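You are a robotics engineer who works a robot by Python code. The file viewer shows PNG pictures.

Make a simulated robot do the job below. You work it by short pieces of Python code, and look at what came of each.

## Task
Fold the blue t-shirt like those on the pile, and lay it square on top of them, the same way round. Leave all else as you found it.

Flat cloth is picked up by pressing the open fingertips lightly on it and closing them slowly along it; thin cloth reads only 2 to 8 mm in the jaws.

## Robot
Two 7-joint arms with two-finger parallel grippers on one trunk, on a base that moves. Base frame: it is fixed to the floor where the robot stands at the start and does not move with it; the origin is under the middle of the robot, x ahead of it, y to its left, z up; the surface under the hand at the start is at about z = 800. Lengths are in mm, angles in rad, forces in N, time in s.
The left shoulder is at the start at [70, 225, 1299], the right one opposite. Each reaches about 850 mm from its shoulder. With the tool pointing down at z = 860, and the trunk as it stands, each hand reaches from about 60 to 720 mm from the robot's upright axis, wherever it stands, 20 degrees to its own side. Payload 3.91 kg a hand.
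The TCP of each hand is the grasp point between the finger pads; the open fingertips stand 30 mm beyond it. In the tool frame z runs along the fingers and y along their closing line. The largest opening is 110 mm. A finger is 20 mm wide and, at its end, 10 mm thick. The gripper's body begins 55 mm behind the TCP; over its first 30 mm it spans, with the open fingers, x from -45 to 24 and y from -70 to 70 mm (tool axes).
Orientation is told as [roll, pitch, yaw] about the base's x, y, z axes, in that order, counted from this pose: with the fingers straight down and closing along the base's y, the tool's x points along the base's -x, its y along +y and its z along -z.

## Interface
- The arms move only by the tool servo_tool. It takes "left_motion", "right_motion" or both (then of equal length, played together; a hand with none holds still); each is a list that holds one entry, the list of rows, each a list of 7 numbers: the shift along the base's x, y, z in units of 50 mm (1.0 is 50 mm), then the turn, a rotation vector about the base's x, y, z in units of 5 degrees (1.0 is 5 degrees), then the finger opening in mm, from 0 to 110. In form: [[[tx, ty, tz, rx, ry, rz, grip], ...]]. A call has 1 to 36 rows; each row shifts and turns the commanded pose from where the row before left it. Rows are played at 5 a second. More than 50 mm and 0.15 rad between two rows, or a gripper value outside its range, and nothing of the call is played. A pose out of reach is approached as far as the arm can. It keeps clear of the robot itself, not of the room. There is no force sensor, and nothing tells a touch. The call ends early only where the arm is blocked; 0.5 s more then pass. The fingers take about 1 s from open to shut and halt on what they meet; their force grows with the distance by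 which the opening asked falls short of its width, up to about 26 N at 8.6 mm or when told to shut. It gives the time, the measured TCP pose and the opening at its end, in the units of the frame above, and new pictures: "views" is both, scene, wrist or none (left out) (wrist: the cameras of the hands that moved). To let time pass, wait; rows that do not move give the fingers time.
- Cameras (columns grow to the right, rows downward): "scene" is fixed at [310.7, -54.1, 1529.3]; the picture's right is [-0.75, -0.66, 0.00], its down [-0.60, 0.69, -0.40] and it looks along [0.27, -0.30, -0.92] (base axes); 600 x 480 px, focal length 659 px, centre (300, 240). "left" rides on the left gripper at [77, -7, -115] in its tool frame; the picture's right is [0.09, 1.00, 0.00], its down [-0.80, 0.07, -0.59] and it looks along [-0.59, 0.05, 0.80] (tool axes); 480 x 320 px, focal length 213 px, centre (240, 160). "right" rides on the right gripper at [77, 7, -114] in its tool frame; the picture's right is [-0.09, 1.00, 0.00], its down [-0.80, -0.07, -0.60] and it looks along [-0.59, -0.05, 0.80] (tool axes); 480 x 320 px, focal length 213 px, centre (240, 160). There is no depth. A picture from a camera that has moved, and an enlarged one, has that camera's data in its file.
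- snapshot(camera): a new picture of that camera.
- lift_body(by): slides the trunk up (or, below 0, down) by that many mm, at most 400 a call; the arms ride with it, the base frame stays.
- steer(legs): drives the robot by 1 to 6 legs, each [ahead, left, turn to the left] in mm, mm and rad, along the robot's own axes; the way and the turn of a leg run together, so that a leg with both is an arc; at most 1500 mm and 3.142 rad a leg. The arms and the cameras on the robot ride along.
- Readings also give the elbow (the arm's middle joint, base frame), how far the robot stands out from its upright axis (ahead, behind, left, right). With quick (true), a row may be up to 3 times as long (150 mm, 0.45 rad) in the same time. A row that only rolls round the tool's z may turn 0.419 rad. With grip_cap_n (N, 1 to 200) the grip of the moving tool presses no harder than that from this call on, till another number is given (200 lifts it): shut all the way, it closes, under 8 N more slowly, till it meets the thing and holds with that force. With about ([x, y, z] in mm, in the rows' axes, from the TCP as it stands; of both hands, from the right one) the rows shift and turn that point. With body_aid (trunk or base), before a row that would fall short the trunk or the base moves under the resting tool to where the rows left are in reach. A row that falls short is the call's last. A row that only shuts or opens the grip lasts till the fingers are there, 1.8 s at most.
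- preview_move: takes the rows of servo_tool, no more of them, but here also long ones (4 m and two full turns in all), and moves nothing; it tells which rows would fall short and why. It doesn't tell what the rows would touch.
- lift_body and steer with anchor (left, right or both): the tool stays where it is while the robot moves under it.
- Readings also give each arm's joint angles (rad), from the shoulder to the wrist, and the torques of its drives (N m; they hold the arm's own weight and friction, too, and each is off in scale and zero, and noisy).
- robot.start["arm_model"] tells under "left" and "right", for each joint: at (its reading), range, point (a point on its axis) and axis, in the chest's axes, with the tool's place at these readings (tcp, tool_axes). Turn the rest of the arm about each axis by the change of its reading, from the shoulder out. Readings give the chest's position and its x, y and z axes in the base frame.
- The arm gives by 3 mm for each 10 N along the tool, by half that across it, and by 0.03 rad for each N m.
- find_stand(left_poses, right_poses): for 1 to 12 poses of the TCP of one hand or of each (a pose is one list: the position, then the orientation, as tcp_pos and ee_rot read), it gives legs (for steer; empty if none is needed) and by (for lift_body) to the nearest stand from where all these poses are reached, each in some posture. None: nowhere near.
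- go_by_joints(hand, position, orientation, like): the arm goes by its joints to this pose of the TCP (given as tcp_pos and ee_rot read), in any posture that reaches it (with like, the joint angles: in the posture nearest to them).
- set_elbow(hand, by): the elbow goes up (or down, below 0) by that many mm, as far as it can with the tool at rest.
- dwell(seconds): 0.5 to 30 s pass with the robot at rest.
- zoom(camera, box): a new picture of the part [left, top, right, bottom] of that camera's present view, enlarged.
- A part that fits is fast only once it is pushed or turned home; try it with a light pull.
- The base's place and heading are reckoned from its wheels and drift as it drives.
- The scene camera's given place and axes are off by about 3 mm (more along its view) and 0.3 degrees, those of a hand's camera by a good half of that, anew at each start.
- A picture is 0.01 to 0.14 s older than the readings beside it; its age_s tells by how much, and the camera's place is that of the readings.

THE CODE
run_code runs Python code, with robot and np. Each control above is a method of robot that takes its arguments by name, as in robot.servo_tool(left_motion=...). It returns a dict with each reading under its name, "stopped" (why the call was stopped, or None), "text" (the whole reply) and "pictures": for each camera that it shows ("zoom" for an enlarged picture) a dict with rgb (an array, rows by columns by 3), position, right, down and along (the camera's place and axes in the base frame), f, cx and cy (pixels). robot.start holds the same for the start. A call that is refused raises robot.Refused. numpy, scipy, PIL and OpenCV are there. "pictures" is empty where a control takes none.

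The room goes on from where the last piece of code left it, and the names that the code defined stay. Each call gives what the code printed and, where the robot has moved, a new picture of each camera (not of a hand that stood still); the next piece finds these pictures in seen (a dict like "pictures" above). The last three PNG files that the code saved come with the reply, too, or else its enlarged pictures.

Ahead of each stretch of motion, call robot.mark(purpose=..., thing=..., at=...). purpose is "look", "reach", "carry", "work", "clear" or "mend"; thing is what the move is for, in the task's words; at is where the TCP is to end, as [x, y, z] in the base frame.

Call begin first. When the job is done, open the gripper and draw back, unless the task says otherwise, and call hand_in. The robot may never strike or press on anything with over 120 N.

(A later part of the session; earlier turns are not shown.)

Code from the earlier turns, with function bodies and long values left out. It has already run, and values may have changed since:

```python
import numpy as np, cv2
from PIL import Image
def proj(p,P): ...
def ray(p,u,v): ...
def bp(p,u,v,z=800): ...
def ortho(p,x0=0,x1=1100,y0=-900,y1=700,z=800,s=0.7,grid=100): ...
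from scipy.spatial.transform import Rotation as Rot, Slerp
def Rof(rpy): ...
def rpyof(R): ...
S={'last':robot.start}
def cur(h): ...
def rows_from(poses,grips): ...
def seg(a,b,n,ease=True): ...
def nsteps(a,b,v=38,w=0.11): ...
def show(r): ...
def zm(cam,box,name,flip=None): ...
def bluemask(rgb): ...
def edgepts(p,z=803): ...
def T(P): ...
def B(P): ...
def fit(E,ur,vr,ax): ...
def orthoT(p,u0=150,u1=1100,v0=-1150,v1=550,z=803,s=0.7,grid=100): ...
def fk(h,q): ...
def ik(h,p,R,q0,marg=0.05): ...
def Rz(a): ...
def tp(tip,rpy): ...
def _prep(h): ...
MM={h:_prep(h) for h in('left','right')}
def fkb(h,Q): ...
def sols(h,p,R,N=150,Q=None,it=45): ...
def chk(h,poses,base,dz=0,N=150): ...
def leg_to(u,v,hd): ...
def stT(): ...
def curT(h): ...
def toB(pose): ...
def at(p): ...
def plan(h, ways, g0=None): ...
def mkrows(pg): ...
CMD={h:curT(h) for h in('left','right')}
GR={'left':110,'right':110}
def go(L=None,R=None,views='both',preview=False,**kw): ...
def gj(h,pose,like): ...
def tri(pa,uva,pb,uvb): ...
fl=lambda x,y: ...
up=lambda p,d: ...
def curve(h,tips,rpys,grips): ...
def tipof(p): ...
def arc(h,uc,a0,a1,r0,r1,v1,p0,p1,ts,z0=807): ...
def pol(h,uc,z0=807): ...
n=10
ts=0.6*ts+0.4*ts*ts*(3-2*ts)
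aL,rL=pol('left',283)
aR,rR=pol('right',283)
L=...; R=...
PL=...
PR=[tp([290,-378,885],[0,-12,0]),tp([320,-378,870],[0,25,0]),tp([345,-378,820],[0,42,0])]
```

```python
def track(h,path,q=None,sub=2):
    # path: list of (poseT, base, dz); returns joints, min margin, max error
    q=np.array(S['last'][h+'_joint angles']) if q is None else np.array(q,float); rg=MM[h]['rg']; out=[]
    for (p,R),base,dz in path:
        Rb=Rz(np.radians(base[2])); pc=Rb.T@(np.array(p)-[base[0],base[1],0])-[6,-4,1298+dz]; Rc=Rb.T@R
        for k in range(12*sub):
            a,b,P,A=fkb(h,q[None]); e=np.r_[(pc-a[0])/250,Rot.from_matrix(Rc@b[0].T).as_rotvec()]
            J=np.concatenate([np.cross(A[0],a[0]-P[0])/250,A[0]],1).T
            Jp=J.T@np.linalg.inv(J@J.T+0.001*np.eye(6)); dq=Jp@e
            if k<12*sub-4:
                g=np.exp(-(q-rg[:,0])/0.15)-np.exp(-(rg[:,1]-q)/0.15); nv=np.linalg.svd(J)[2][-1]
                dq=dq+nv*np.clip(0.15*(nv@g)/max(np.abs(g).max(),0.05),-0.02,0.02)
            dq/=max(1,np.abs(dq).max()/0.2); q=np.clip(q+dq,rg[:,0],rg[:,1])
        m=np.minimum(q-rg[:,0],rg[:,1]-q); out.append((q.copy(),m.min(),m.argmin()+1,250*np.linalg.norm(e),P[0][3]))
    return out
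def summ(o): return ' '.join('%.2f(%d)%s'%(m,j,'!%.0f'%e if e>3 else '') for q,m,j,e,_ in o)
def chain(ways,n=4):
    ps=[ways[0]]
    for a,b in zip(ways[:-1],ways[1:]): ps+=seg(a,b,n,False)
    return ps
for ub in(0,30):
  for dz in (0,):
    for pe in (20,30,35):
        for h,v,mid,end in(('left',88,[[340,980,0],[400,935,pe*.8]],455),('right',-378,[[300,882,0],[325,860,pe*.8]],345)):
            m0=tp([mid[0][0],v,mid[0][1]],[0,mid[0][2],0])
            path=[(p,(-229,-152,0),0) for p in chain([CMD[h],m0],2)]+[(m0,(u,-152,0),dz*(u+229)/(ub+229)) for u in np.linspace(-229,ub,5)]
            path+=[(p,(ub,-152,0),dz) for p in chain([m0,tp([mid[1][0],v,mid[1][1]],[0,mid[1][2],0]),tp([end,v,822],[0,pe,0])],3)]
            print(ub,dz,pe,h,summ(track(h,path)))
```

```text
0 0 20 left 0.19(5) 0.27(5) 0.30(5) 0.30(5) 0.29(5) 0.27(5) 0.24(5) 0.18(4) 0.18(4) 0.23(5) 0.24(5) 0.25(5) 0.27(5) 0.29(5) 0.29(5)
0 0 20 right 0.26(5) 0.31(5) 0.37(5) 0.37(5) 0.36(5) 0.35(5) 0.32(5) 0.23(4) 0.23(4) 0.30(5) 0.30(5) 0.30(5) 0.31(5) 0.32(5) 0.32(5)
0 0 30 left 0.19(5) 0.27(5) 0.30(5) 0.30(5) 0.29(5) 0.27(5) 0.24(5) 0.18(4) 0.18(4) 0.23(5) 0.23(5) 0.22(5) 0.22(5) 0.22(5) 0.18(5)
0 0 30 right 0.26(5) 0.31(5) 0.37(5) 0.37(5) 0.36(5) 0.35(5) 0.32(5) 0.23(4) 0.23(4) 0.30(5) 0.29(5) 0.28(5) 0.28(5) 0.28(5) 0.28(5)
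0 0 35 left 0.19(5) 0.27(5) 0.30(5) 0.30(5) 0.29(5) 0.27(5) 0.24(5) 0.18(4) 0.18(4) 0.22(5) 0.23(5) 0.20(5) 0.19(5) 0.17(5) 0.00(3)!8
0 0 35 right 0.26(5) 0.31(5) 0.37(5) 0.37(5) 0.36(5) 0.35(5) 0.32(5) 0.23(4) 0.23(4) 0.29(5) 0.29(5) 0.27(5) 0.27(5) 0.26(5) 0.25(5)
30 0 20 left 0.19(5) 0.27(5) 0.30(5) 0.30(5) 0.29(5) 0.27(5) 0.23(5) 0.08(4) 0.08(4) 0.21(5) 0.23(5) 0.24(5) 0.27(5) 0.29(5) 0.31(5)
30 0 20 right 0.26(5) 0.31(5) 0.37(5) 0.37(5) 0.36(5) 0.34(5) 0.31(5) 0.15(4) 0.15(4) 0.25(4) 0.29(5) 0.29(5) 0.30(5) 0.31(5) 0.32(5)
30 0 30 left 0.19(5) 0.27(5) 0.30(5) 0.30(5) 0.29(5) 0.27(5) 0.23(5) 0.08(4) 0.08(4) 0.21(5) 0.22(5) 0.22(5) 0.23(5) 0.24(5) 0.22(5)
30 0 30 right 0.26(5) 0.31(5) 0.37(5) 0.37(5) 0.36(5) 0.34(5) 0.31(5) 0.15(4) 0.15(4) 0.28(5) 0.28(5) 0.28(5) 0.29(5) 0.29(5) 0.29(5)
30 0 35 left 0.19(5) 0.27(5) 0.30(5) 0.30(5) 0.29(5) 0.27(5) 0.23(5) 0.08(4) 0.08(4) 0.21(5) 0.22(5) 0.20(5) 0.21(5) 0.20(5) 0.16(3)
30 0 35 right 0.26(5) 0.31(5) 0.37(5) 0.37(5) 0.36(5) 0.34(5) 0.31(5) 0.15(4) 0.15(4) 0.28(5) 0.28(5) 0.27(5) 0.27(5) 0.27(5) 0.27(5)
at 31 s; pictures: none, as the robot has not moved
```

```python
mL=tp([345,88,975],[0,2,0]); mR=tp([302,-378,882],[0,2,0])
L=plan('left',[(mL,4,0)]); R=plan('right',[(mR,4,0)])
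if go(L=L,R=R,preview=True):
    robot.mark(purpose='work',thing='blue t-shirt, fold the near side over',at=at(mL[0]))
    r=go(L=L,R=R,views='none')
    r=robot.steer(legs=[leg_to(-5,-152,0)],anchor='both'); S['last']=r; stT()
    for h in CMD: print(h,(curT(h)[0]-CMD[h][0]).round(1))
```

```text
every row is in reach
t 32.9 stopped None base [-228.7 -151.6] -0.4 chest z 1293.5 out [631.0, 265.0, 455.0, 463.0]
left tcp [ 347.8   89.7 1002.7] tip [346.6  89.7 972.7] rpy [-0.1  2.1  0.1] grip 3.6 q [ 1.64  0.61 -1.77  1.24 -1.46  0.12  2.21] elb [ 102.  229. 1308.] tq [18.15, -0.1, 8.54, -0.35, -0.19, 0.21, -0.13]
right tcp [ 302.2 -377.4  911. ] tip [ 301.1 -377.4  881. ] rpy [-0.  2. -0.] grip 5.3 q [ 1.29  0.66 -1.5   1.32 -1.44 -0.17  2.2 ] elb [  82. -545. 1225.] tq [17.3, 0.91, 6.61, -0.83, -0.25, -0.23, -0.15]
left dev [ 1.7  1.7 -2.3] [-0.1  0.1  0.1]
right dev [-0.9  0.6 -1. ] [ 0.  0. -0.]
t 38.4 stopped None base [  -9.4 -147.5] 0.2 chest z 1297.4 out [414.0, 265.0, 554.0, 552.0]
left tcp [ 342.1   89.5 1003.9] tip [341.   89.5 973.9] rpy [0.1 2.1 0.5] grip 3.6 q [ 1.64  1.12 -1.76  2.25 -1.47 -0.02  2.7 ] elb [ 211.  336. 1303.] tq [10.31, -0.48, 7.54, 0.25, -0.13, 0.19, -0.11]
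right tcp [ 300.2 -377.   913. ] tip [ 299.2 -377.1  883. ] rpy [-0.1  2.   0.2] grip 5.3 q [ 1.07  1.12 -1.5   2.23 -1.41 -0.37  2.64] elb [ 197. -637. 1227.] tq [9.05, 1.81, 4.87, 0.15, -0.21, -0.03, -0.23]
left [-3.9  1.5 -1.1]
right [-2.8  1.   1. ]
at 39 s; pictures: scene, right, left
```

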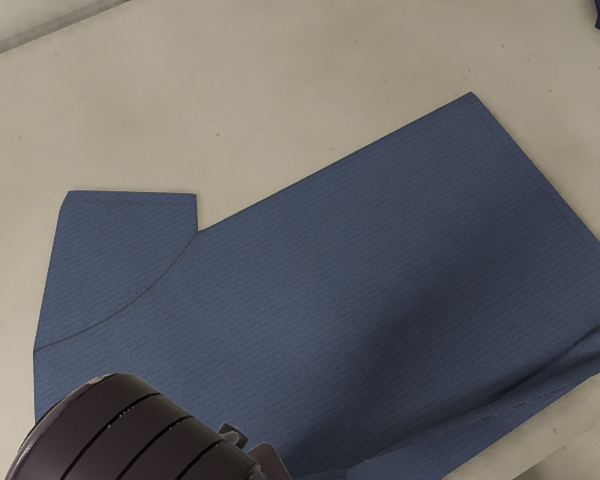

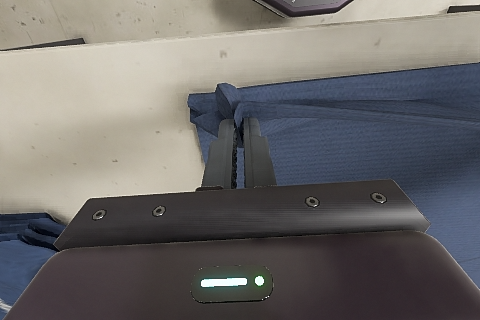

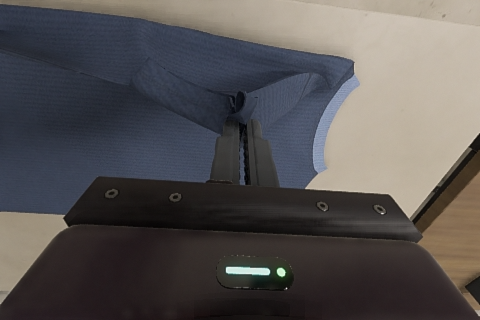

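```python
def sync():
    for h in CMD: CMD[h]=curT(h)
sync()
def tops(u0=200,u1=750,v0=-500,v1=350,z=806,s=1.3,cams=('left','right','scene'),src=None):
    out={}
    for c in cams:
        p=robot.snapshot(camera=c)['pictures'][c]; out[c]=p
        Image.fromarray(orthoT(p,u0,u1,v0,v1,z,s,50)).save(f't_{c}.png')
    return out
Q=tops()
```

```text
at 40 s; pictures: t_left.png, t_right.png, t_scene.png
```

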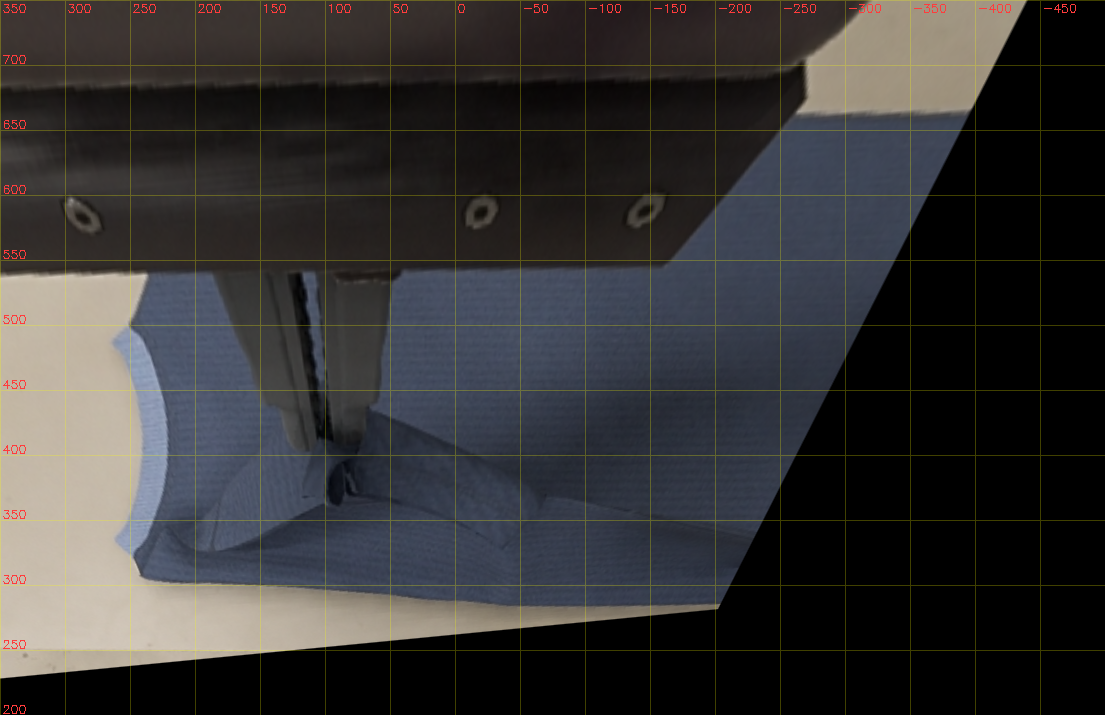

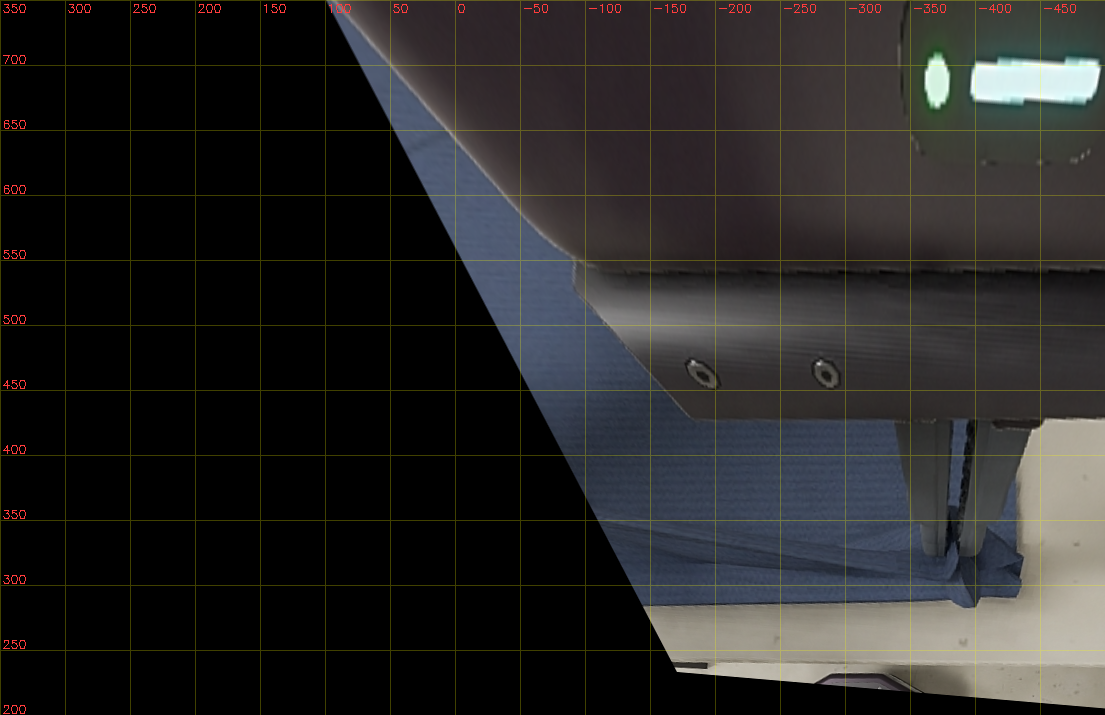

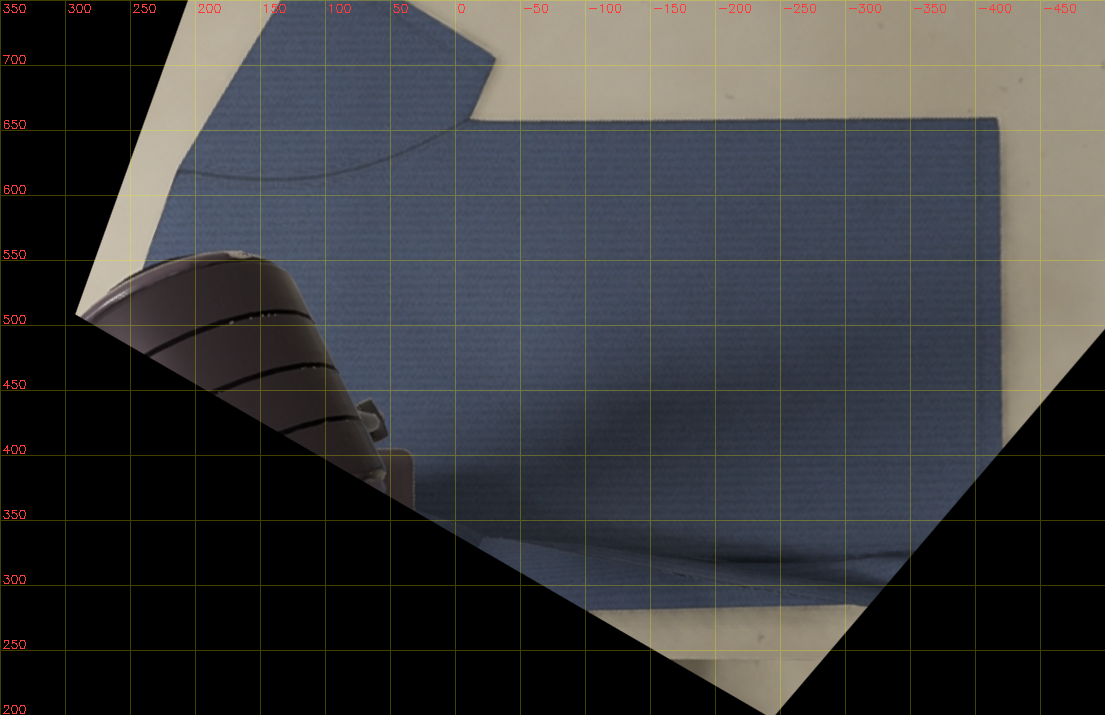

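```python
mL=tp([305,97,943],[0,8,0]); mR=tp([298,-377,866],[0,12,0])
L=plan('left',[(mL,5,0)]); R=plan('right',[(mR,5,0)])
if not go(L=L,R=R,preview=True):
    mL=tp([308,97,943],[0,4,0]); L=plan('left',[(mL,5,0)])
if go(L=L,R=R,preview=True):
    robot.mark(purpose='work',thing='blue t-shirt, set the near fold line',at=at(mL[0]))
    r=go(L=L,R=R,views='none'); Q=tops(u1=600)
```

```text
every row is in reach
every row is in reach
t 42.5 stopped None base [  -9.5 -147.5] 0.2 chest z 1297.6 out [440.0, 265.0, 558.0, 537.0]
left tcp [312.1  96.3 972.8] tip [307.9  96.2 943.1] rpy [-0.1  8.1  0.2] grip 3.6 q [ 1.71  1.12 -1.98  2.25 -1.37 -0.    2.68] elb [ 210.  337. 1307.] tq [9.31, -1.16, 7.25, 0.78, -0.22, 0.3, 0.0]
right tcp [ 305.3 -376.2  895.9] tip [ 299.1 -376.2  866.6] rpy [ 0.  12.   0.2] grip 5.3 q [ 1.2   1.02 -1.66  2.06 -1.4  -0.18  2.6 ] elb [ 227. -618. 1233.] tq [10.46, 0.93, 5.26, -0.05, -0.35, 0.08, -0.2]
left dev [ 2.9 -0.7  0.1] [-0.1  0.1  0.2]
right dev [1.1 0.8 0.6] [ 0.  -0.   0.2]
at 43 s; pictures: scene, right, left, t_left.png, t_right.png, t_scene.png
```

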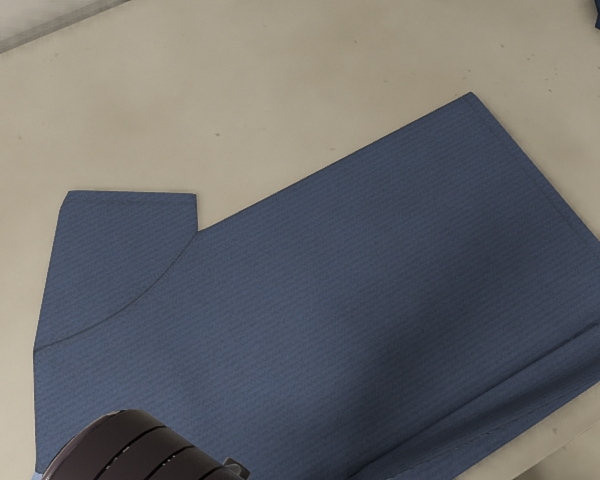

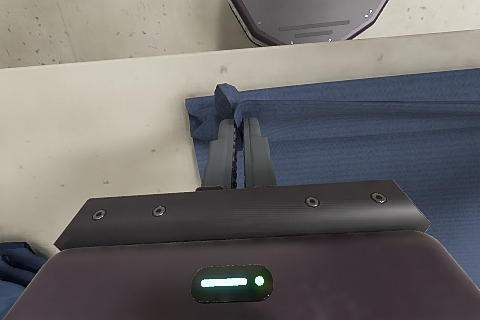

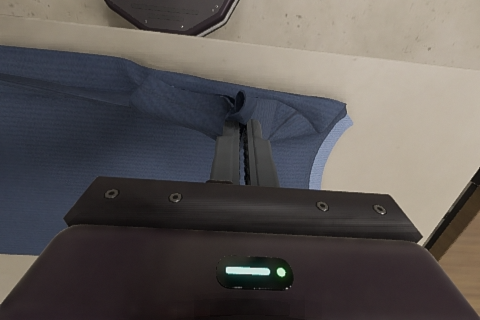

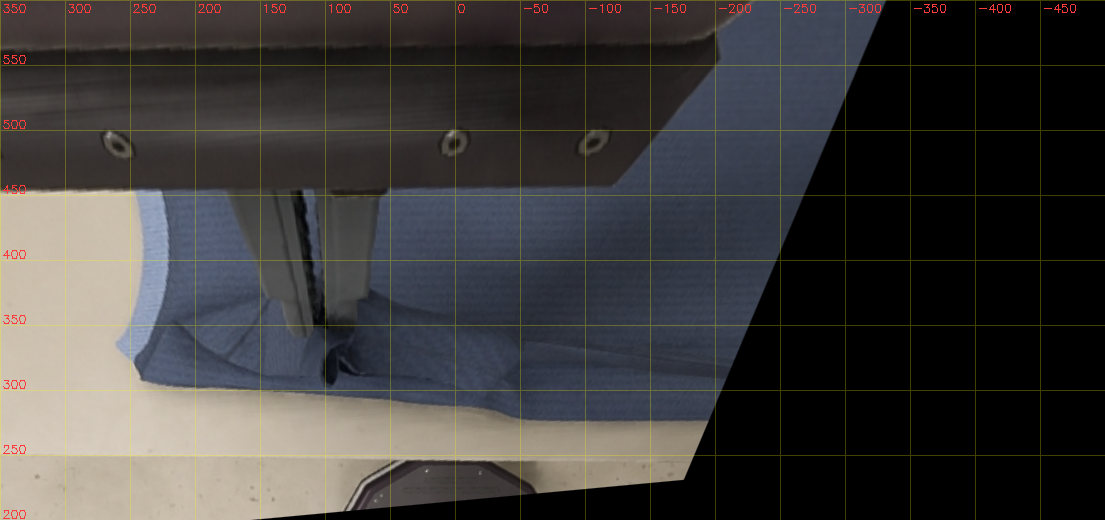

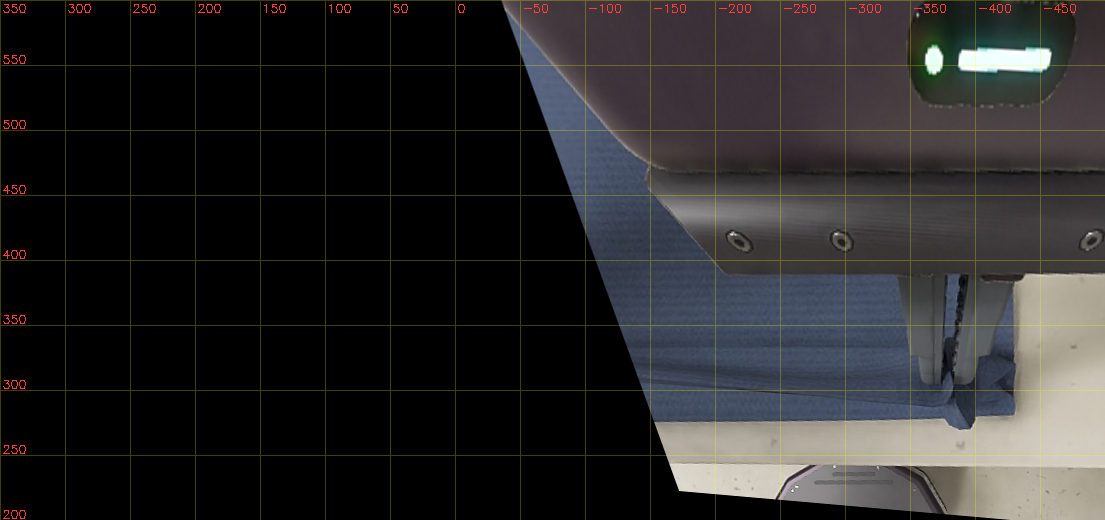

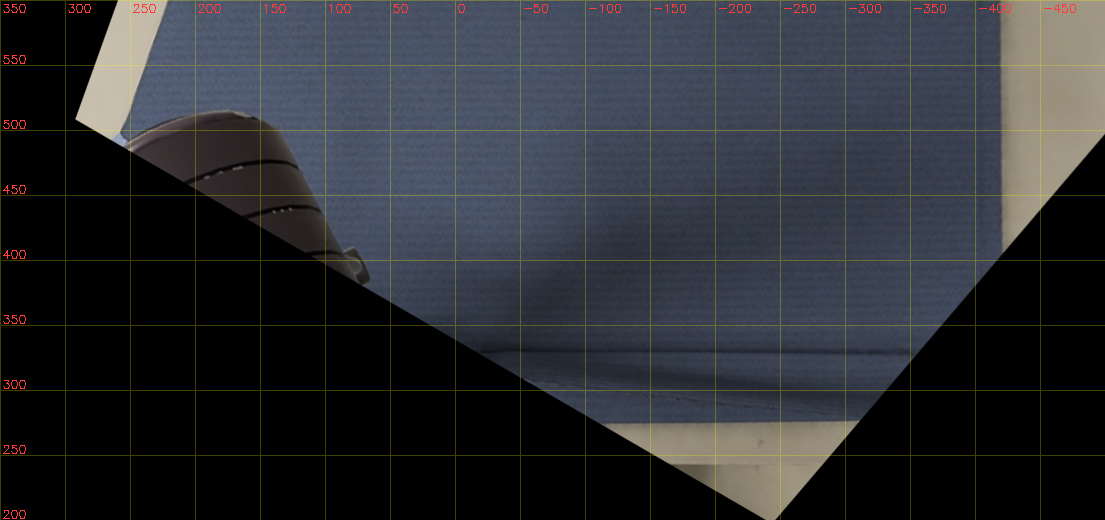

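```python
zm('left',[90,20,390,220],'z1.png')
for pit in(5,0,-5,-10,-15):
    mL=tp([258,116,968],[0,pit,0]); L=plan('left',[(mL,6,0)]); print(pit,summ(track('left',[(p,(-9.5,-147.5,0.2),0) for p in L[0]])))
    go(L=L,preview=True)
```

```text
5 0.21(5) 0.20(5) 0.19(5) 0.15(4) 0.10(4) 0.07(4) 0.04(4)
every row is in reach
0 0.21(5) 0.20(5) 0.18(4) 0.12(4) 0.06(4) 0.01(4) 0.00(4)!10
left hand would fall short: row 6 (row 6: joint 4, 5 at its end (1 is at the shoulder); short by 5.0 mm and 0.017 rad; the last pose is in reach with the trunk moved by 50.0 mm; with body_aid the robot looks for a place from which the rows are in reach)
-5 0.21(5) 0.20(5) 0.16(4) 0.08(4) 0.01(4) 0.00(4)!19 0.00(4)!36
left hand would fall short: row 5, 6 (row 5: joint 4, 5 at its end (1 is at the shoulder); short by 8.0 mm and 0.035 rad; the last pose is in reach with the trunk moved by 50.0 mm; with body_aid the robot looks for a place from which the rows are in reach)
-10 0.21(5) 0.20(5) 0.14(4) 0.05(4) 0.00(4)!12 0.00(4)!41 0.00(4)!62
left hand would fall short: row 4, 5, 6 (row 4: joint 4 at its end (1 is at the shoulder); short by 5.0 mm and 0.017 rad; the last pose is in reach with the trunk moved by 100.0 mm; with body_aid the robot looks for a place from which the rows are in reach)
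-15 0.21(5) 0.20(4) 0.12(4) 0.02(4) 0.00(4)!29 0.00(4)!63 0.00(4)!88
left hand would fall short: row 4, 5, 6 (row 4: joint 4 at its end (1 is at the shoulder); short by 10.0 mm and 0.07 rad; the last pose is in reach with the trunk moved by 100.0 mm; with body_aid the robot looks for a place from which the rows are in reach)
at 43 s; pictures: scene, z1.png
```

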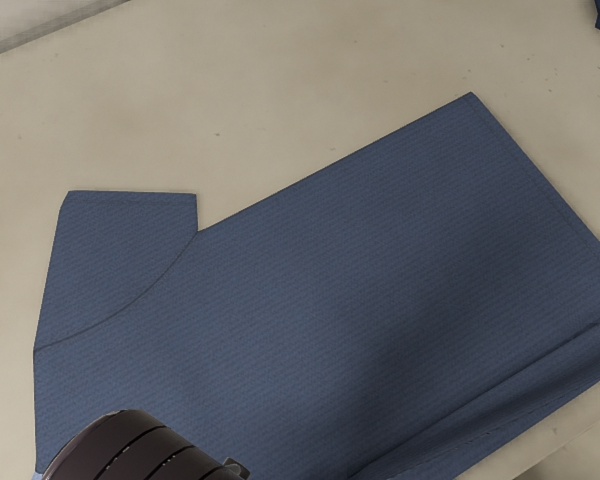

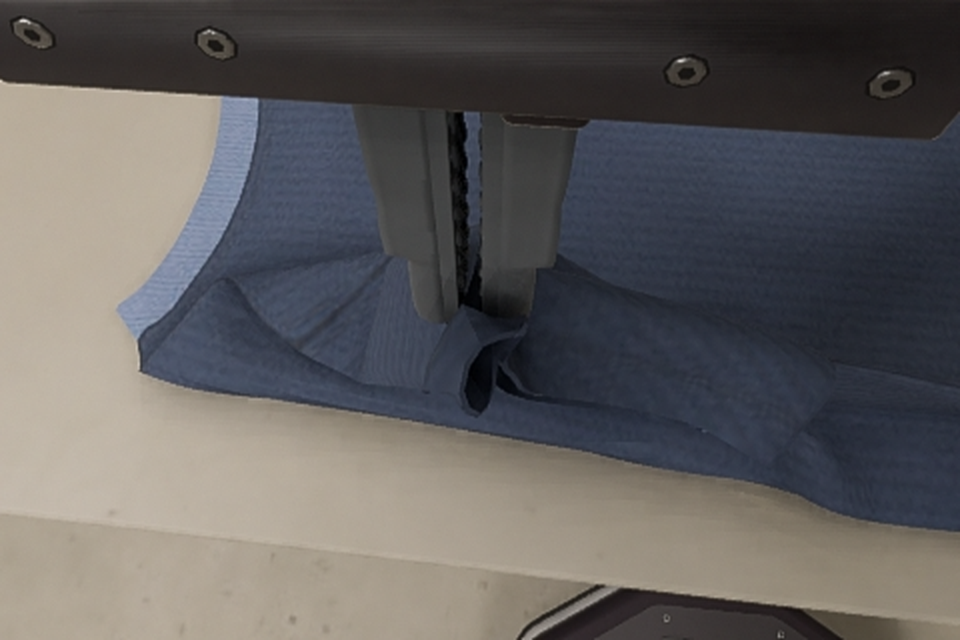

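```python
mL=tp([235,114,980],[0,15,0]); L=plan('left',[(mL,7,0)]); print(summ(track('left',[(p,(-9.5,-147.5,0.2),0) for p in L[0]])))
mR=tp([285,-372,878],[0,15,0]); R=plan('right',[(mR,7,0)])
if go(L=L,R=R,preview=True):
    robot.mark(purpose='mend',thing='blue t-shirt, fold line at the near shoulder',at=at(mL[0]))
    r=go(L=L,R=R,views='none'); Q=tops(u0=150,u1=600,cams=('left','right')); zm('left',[60,0,420,240],'z1.png')
```

```text
0.21(5) 0.20(5) 0.19(5) 0.17(5) 0.15(5) 0.12(4) 0.10(4) 0.08(4)
every row is in reach
t 44.5 stopped None base [  -9.5 -147.5] 0.2 chest z 1298.0 out [432.0, 265.0, 575.0, 536.0]
left tcp [ 245.4  113.6 1008.8] tip [237.6 113.6 979.8] rpy [ 0.1 15.1  0. ] grip 3.6 q [ 1.95  1.25 -2.12  2.44 -1.47  0.17  2.71] elb [ 165.  354. 1327.] tq [7.29, -2.93, 6.68, 0.37, -0.58, 0.46, -0.11]
right tcp [ 292.3 -372.9  907. ] tip [ 284.5 -372.9  878. ] rpy [ 0.1 15.2 -0.1] grip 5.3 q [ 1.44  0.98 -1.92  2.1  -1.32 -0.06  2.67] elb [ 245. -613. 1268.] tq [11.58, 0.3, 5.22, -0.28, -0.4, -0.05, -0.13]
left dev [ 2.6 -0.4 -0.2] [0.1 0.1 0. ]
right dev [-0.4 -0.9  0. ] [ 0.1  0.2 -0.1]
at 45 s; pictures: scene, right, left, t_left.png, t_right.png, z1.png
```

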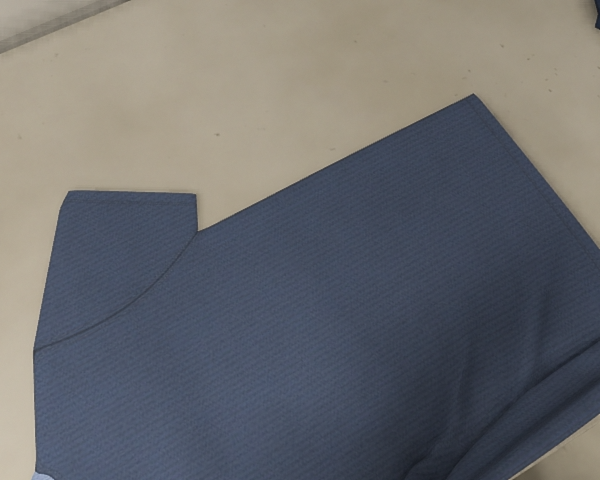

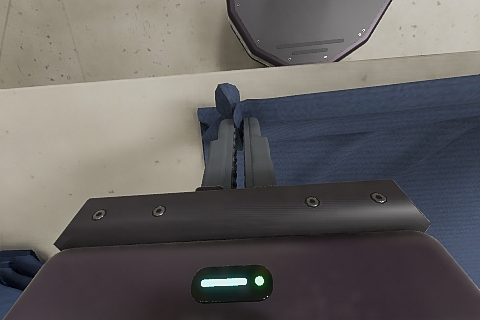

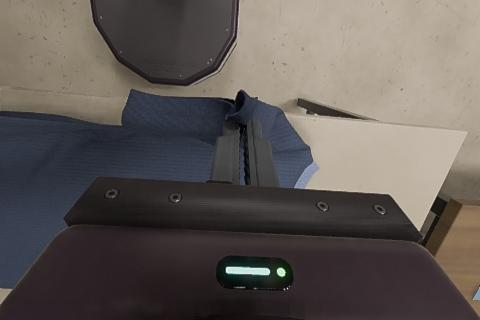

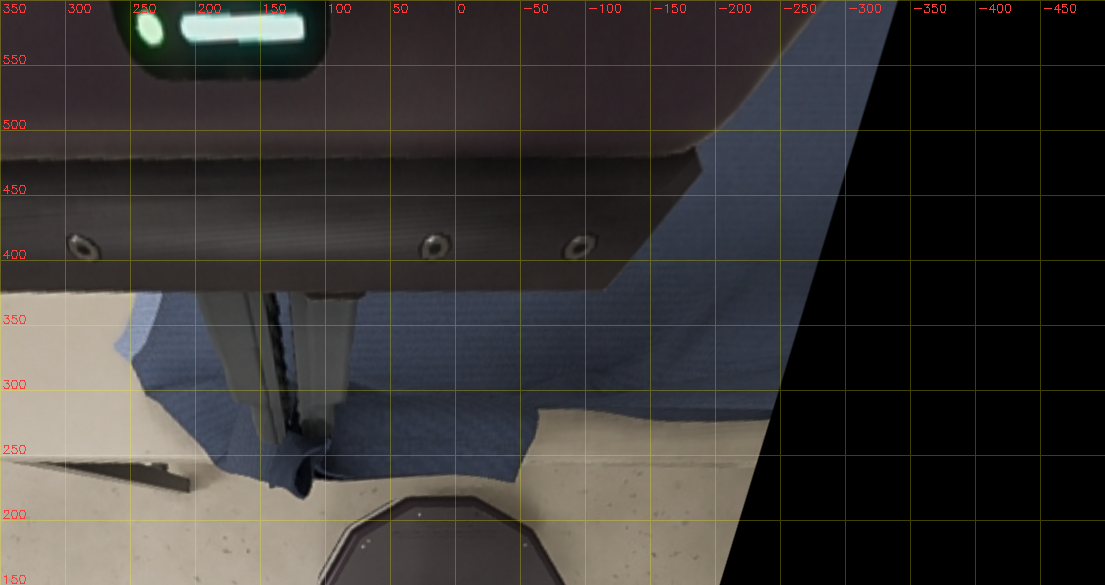

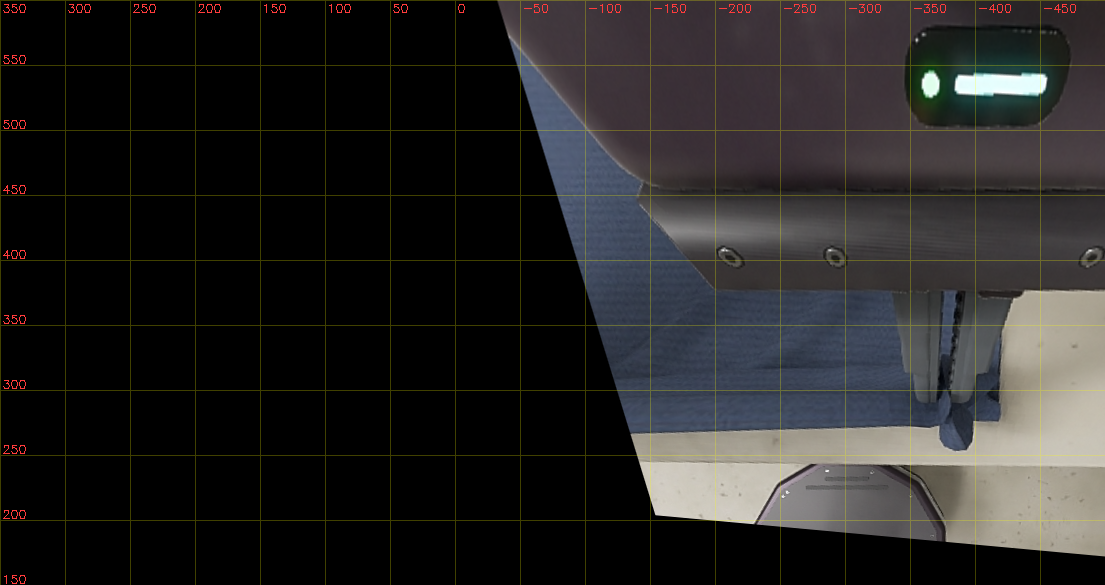

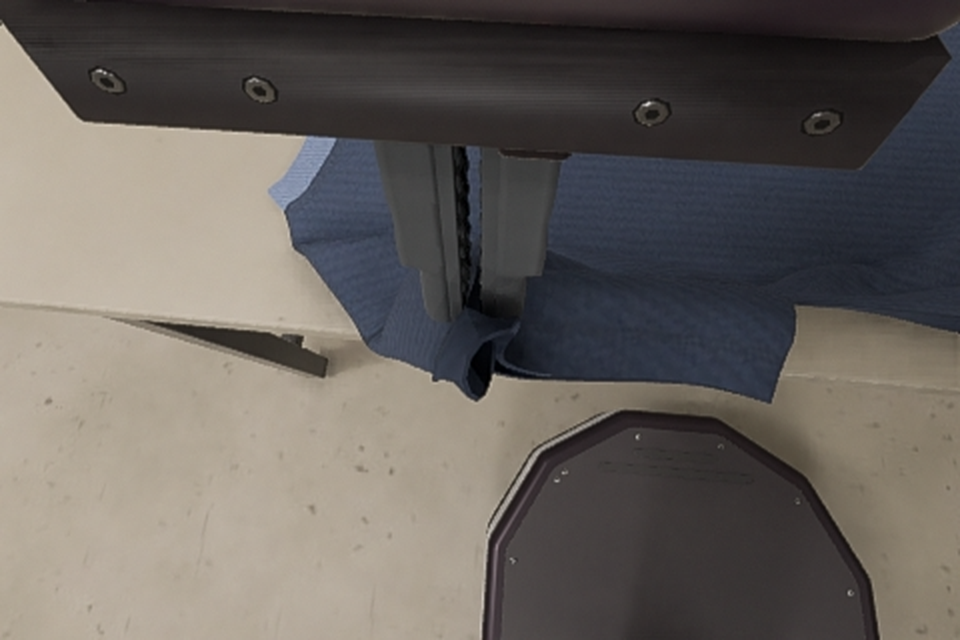

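```python
from scipy.interpolate import PchipInterpolator
def spline(h,ways,n,g=None,tt=None):
    # ways: list of (tip, rpy deg) ; smooth curve from the commanded pose
    t0=tipof(CMD[h]); r0=np.degrees(rpyof(CMD[h][1])); W=np.array([np.r_[t0,r0]]+[np.r_[t,r] for t,r in ways],float)
    for k in (3,4,5): W[:,k]=np.degrees(np.unwrap(np.radians(W[:,k])))
    if tt is None:
        d=np.maximum(np.linalg.norm(np.diff(W[:,:3],axis=0),axis=1),5*np.linalg.norm(np.diff(W[:,3:],axis=0),axis=1)); tt=np.r_[0,np.cumsum(d)]/d.sum()
    s=np.arange(1,n+1)/n; s=0.6*s+0.4*s*s*(3-2*s); X=PchipInterpolator(tt,W)(s)
    g=GR[h] if g is None else g
    gs=np.interp(s,tt,[GR[h]]+list(g)) if np.ndim(g) else np.linspace(GR[h],g,n+1)[1:]
    return curve(h,X[:,:3],X[:,3:],gs)
tt=[0,.25,.45,.75,1]
L=spline('left',[([245,108,955],[0,18,0]),([285,105,952],[0,22,0]),([345,105,903],[0,28,0]),([390,105,860],[0,31,0])],14,tt=tt)
R=spline('right',[([287,-379,874],[0,18,0]),([298,-382,866],[0,22,0]),([318,-382,848],[0,30,0]),([332,-382,834],[0,34,0])],14,tt=tt)
if go(L=L,R=R,preview=True):
    robot.mark(purpose='work',thing='blue t-shirt, fold the near side over',at=at(L[0][-1][0]))
    r=go(L=L,R=R,views='none'); Q=tops(u0=150,u1=700)
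```

```text
every row is in reach
t 48.4 stopped None base [  -9.5 -147.5] 0.2 chest z 1297.0 out [583.0, 265.0, 446.0, 464.0]
left tcp [407.2 103.2 886.6] tip [391.7 103.1 860.9] rpy [-0.1 30.9 -0.2] grip 3.6 q [ 1.58  0.54 -2.24  1.34 -1.32  0.53  2.28] elb [ 331.  217. 1288.] tq [16.97, 0.81, 6.45, -0.44, -0.78, 0.32, -0.04]
right tcp [ 348.9 -382.2  857.9] tip [ 332.3 -382.1  832.9] rpy [ 0.1 33.6  0. ] grip 5.3 q [ 1.48  0.61 -2.17  1.5  -1.29  0.42  2.4 ] elb [ 317. -535. 1262.] tq [15.55, -0.54, 4.53, -2.56, -1.06, 0.26, -0.23]
left dev [ 1.7 -1.8  0.9] [-0.1 -0.1 -0.1]
right dev [ 0.1 -0.2 -1. ] [ 0.1 -0.4 -0. ]
at 49 s; pictures: scene, right, left, t_left.png, t_right.png, t_scene.png
```

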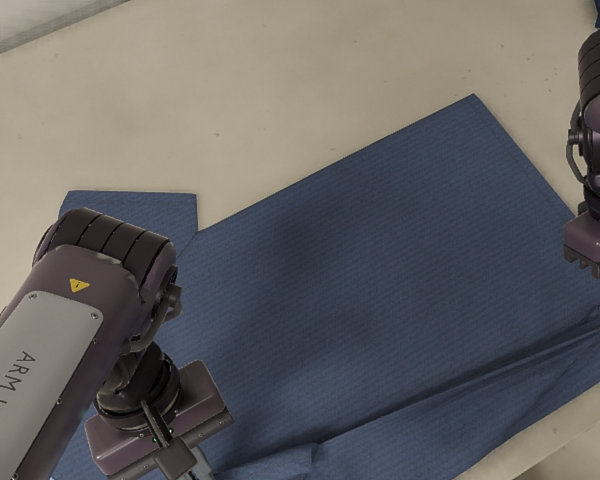

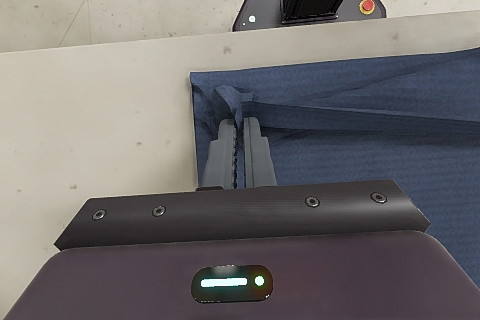

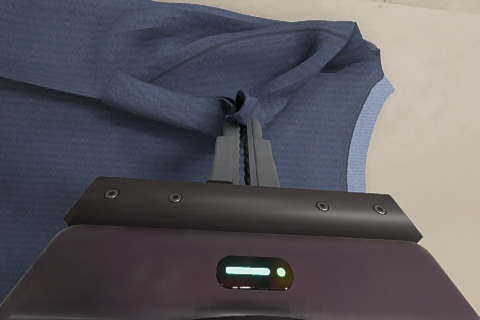

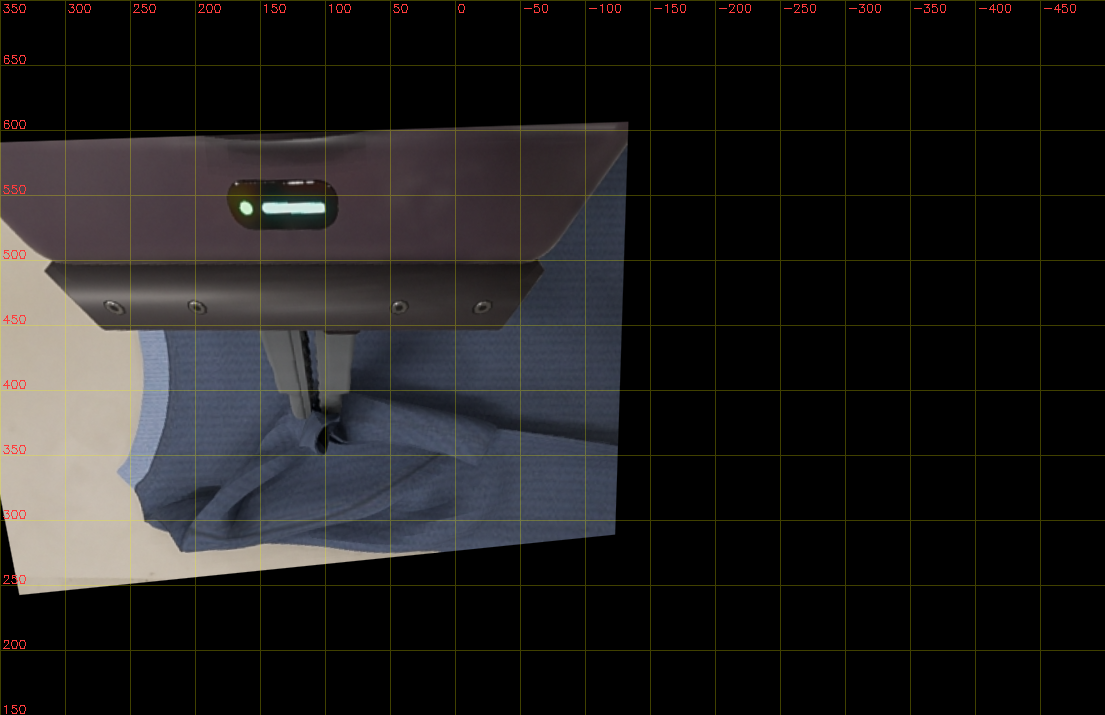

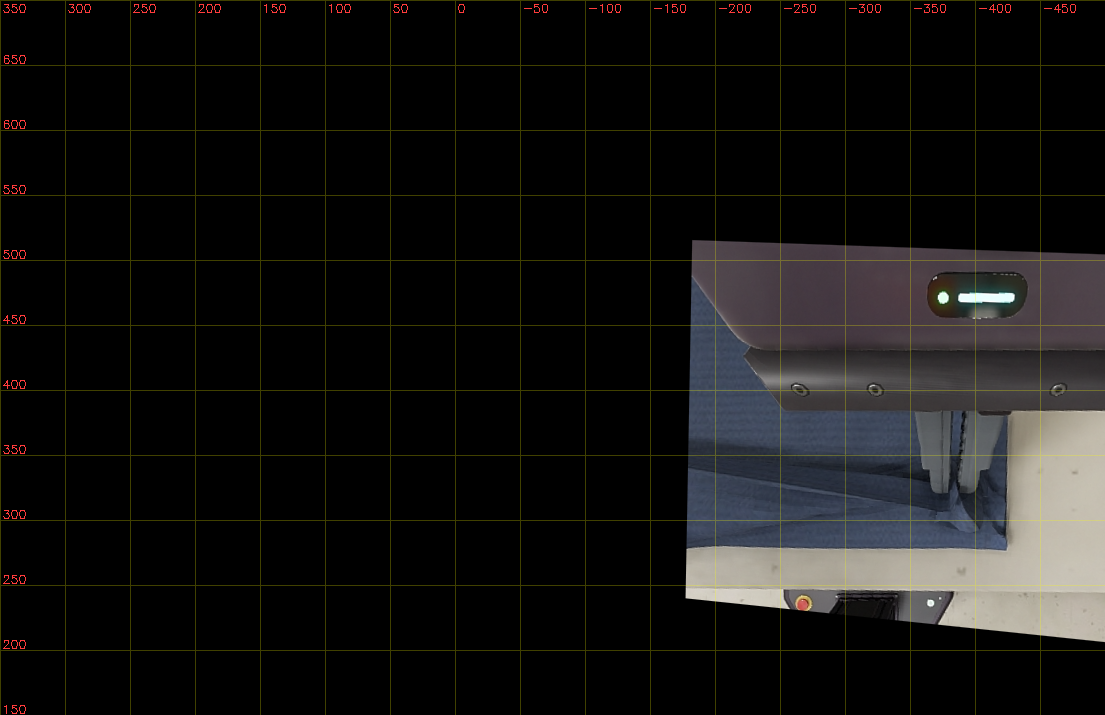

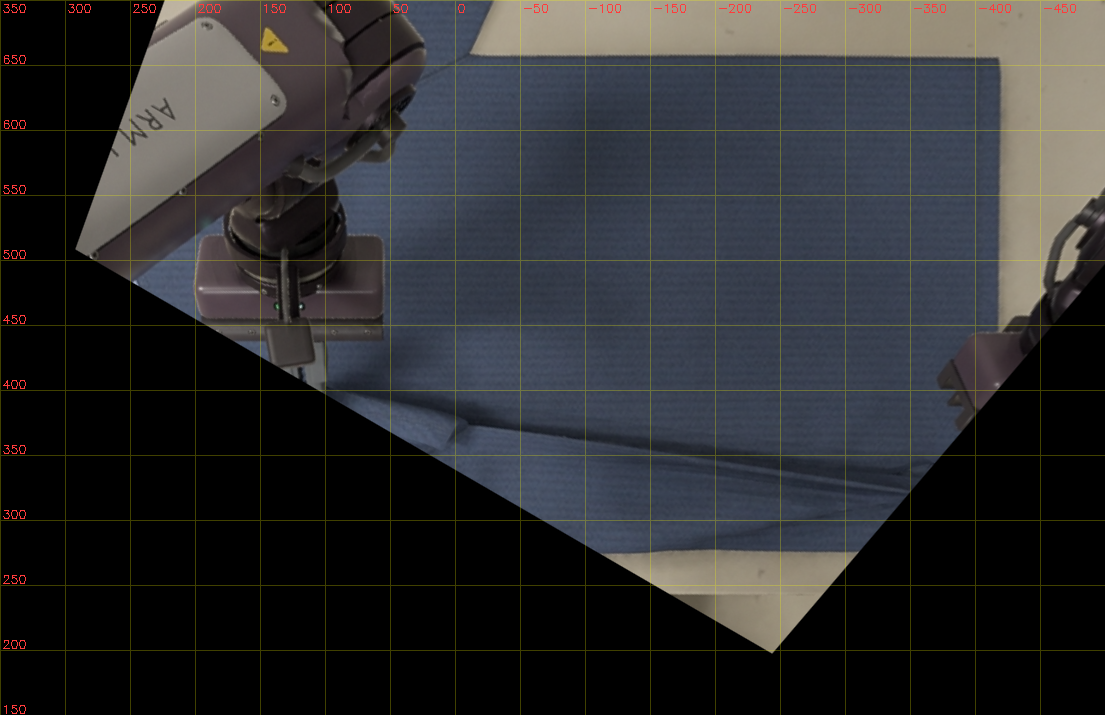

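```python
zm('left',[225,0,420,130],'z1.png'); zm('left',[70,0,295,150],'z2.png'); zm('right',[170,0,410,160],'z3.png')
p=Q['right']
for z in (250,270,290): print(z,[T(bp(p,u,v,z)).round() for u,v in[(282,24),(337,20),(235,30),(385,15)]])
```

```text
250 [array([ -65., -238.,  250.]), array([-60., -55., 250.]), array([ -61., -398.,  250.]), array([-60., 100., 250.])]
270 [array([ -54., -241.,  270.]), array([-49., -64., 270.]), array([ -50., -397.,  270.]), array([-49.,  88., 270.])]
290 [array([ -43., -245.,  290.]), array([-38., -72., 290.]), array([ -39., -396.,  290.]), array([-38.,  75., 290.])]
at 49 s; pictures: z1.png, z2.png, z3.png
```

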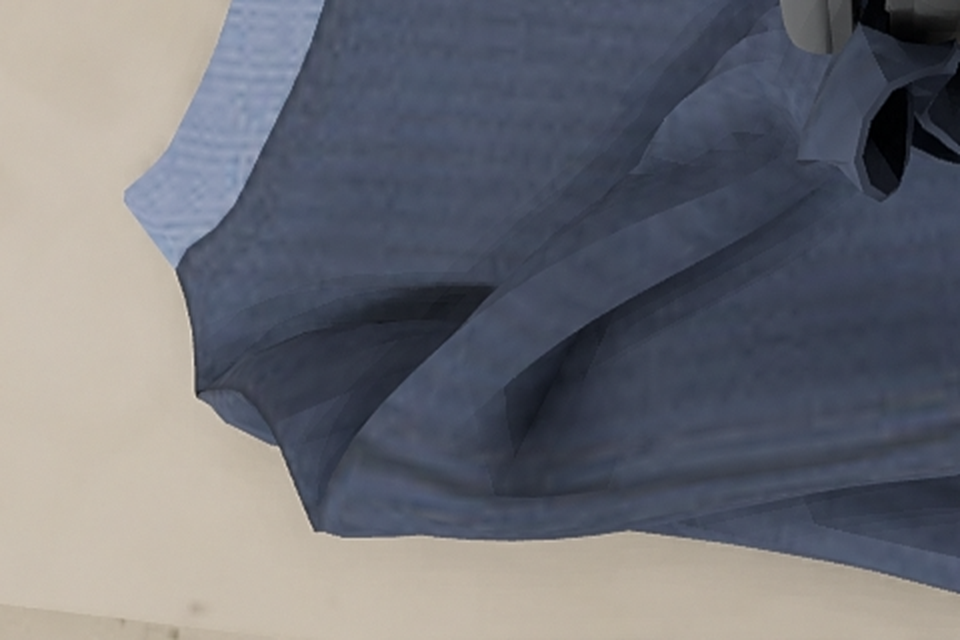

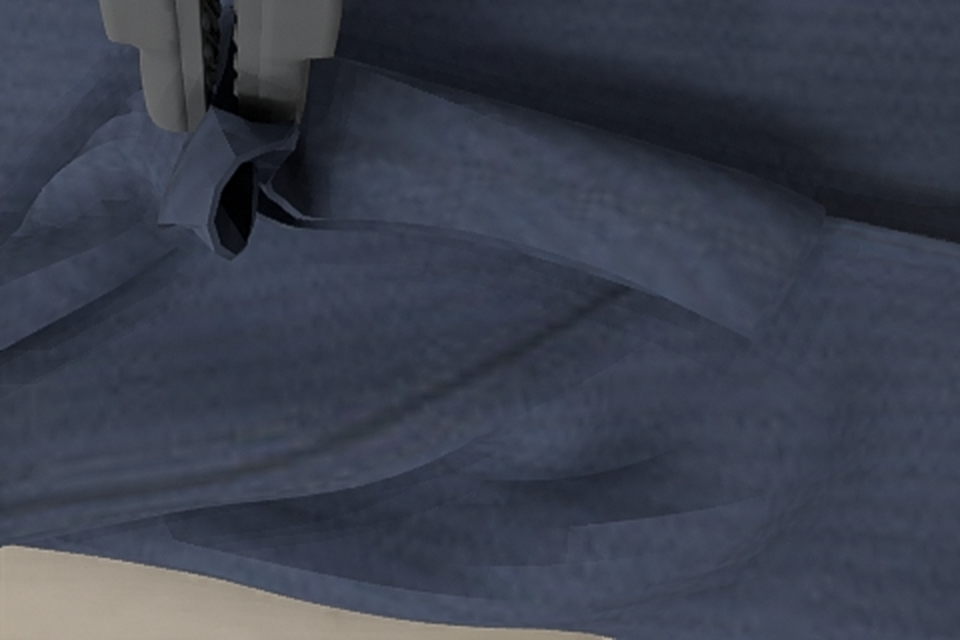

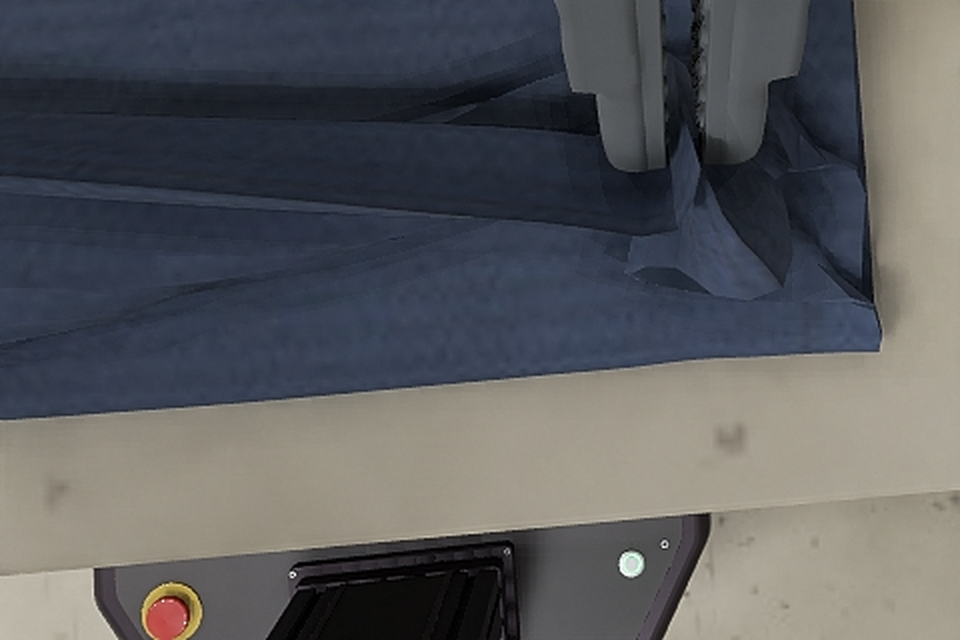

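```python
L=spline('left',[([428,103,842],[0,32,0]),([452,103,824],[0,32,0])],6)
R=spline('right',[([342,-382,826],[0,37,0]),([350,-382,819],[0,40,0])],6)
if go(L=L,R=R,preview=True):
    robot.mark(purpose='work',thing='blue t-shirt, fold the near side over',at=at(L[0][-1][0]))
    r=go(L=L,R=R,views='none'); Q=tops(u0=200,u1=600); zm('left',[150,0,450,200],'z1.png'); Image.open('t_scene.png').save('t_scene.png'); Image.open('t_left.png').save('t_left.png')
```

```text
every row is in reach
t 50.5 stopped None base [  -9.5 -147.5] 0.2 chest z 1296.6 out [641.0, 265.0, 351.0, 414.0]
left tcp [469.  100.6 847.9] tip [453.2 100.6 822.4] rpy [ 0.1 31.9  0. ] grip 3.6 q [ 1.42  0.21 -2.4   0.76 -1.35  0.8   2.03] elb [ 354.  127. 1239.] tq [18.76, 1.29, 3.21, -2.78, -0.73, 0.08, -0.04]
right tcp [ 369.5 -382.5  840.7] tip [ 350.2 -382.5  817.7] rpy [-0.1 40.  -0.3] grip 5.3 q [ 1.43  0.42 -2.26  1.21 -1.34  0.62  2.26] elb [ 338. -485. 1246.] tq [17.44, 0.16, 3.42, -2.91, -1.12, 0.05, -0.14]
left dev [ 1.1 -2.4 -1.5] [ 0.  -0.1  0. ]
right dev [ 0.2 -0.5 -1.3] [-0.1 -0.  -0.2]
at 54 s; pictures: scene, right, left, z1.png, t_scene.png, t_left.png
```

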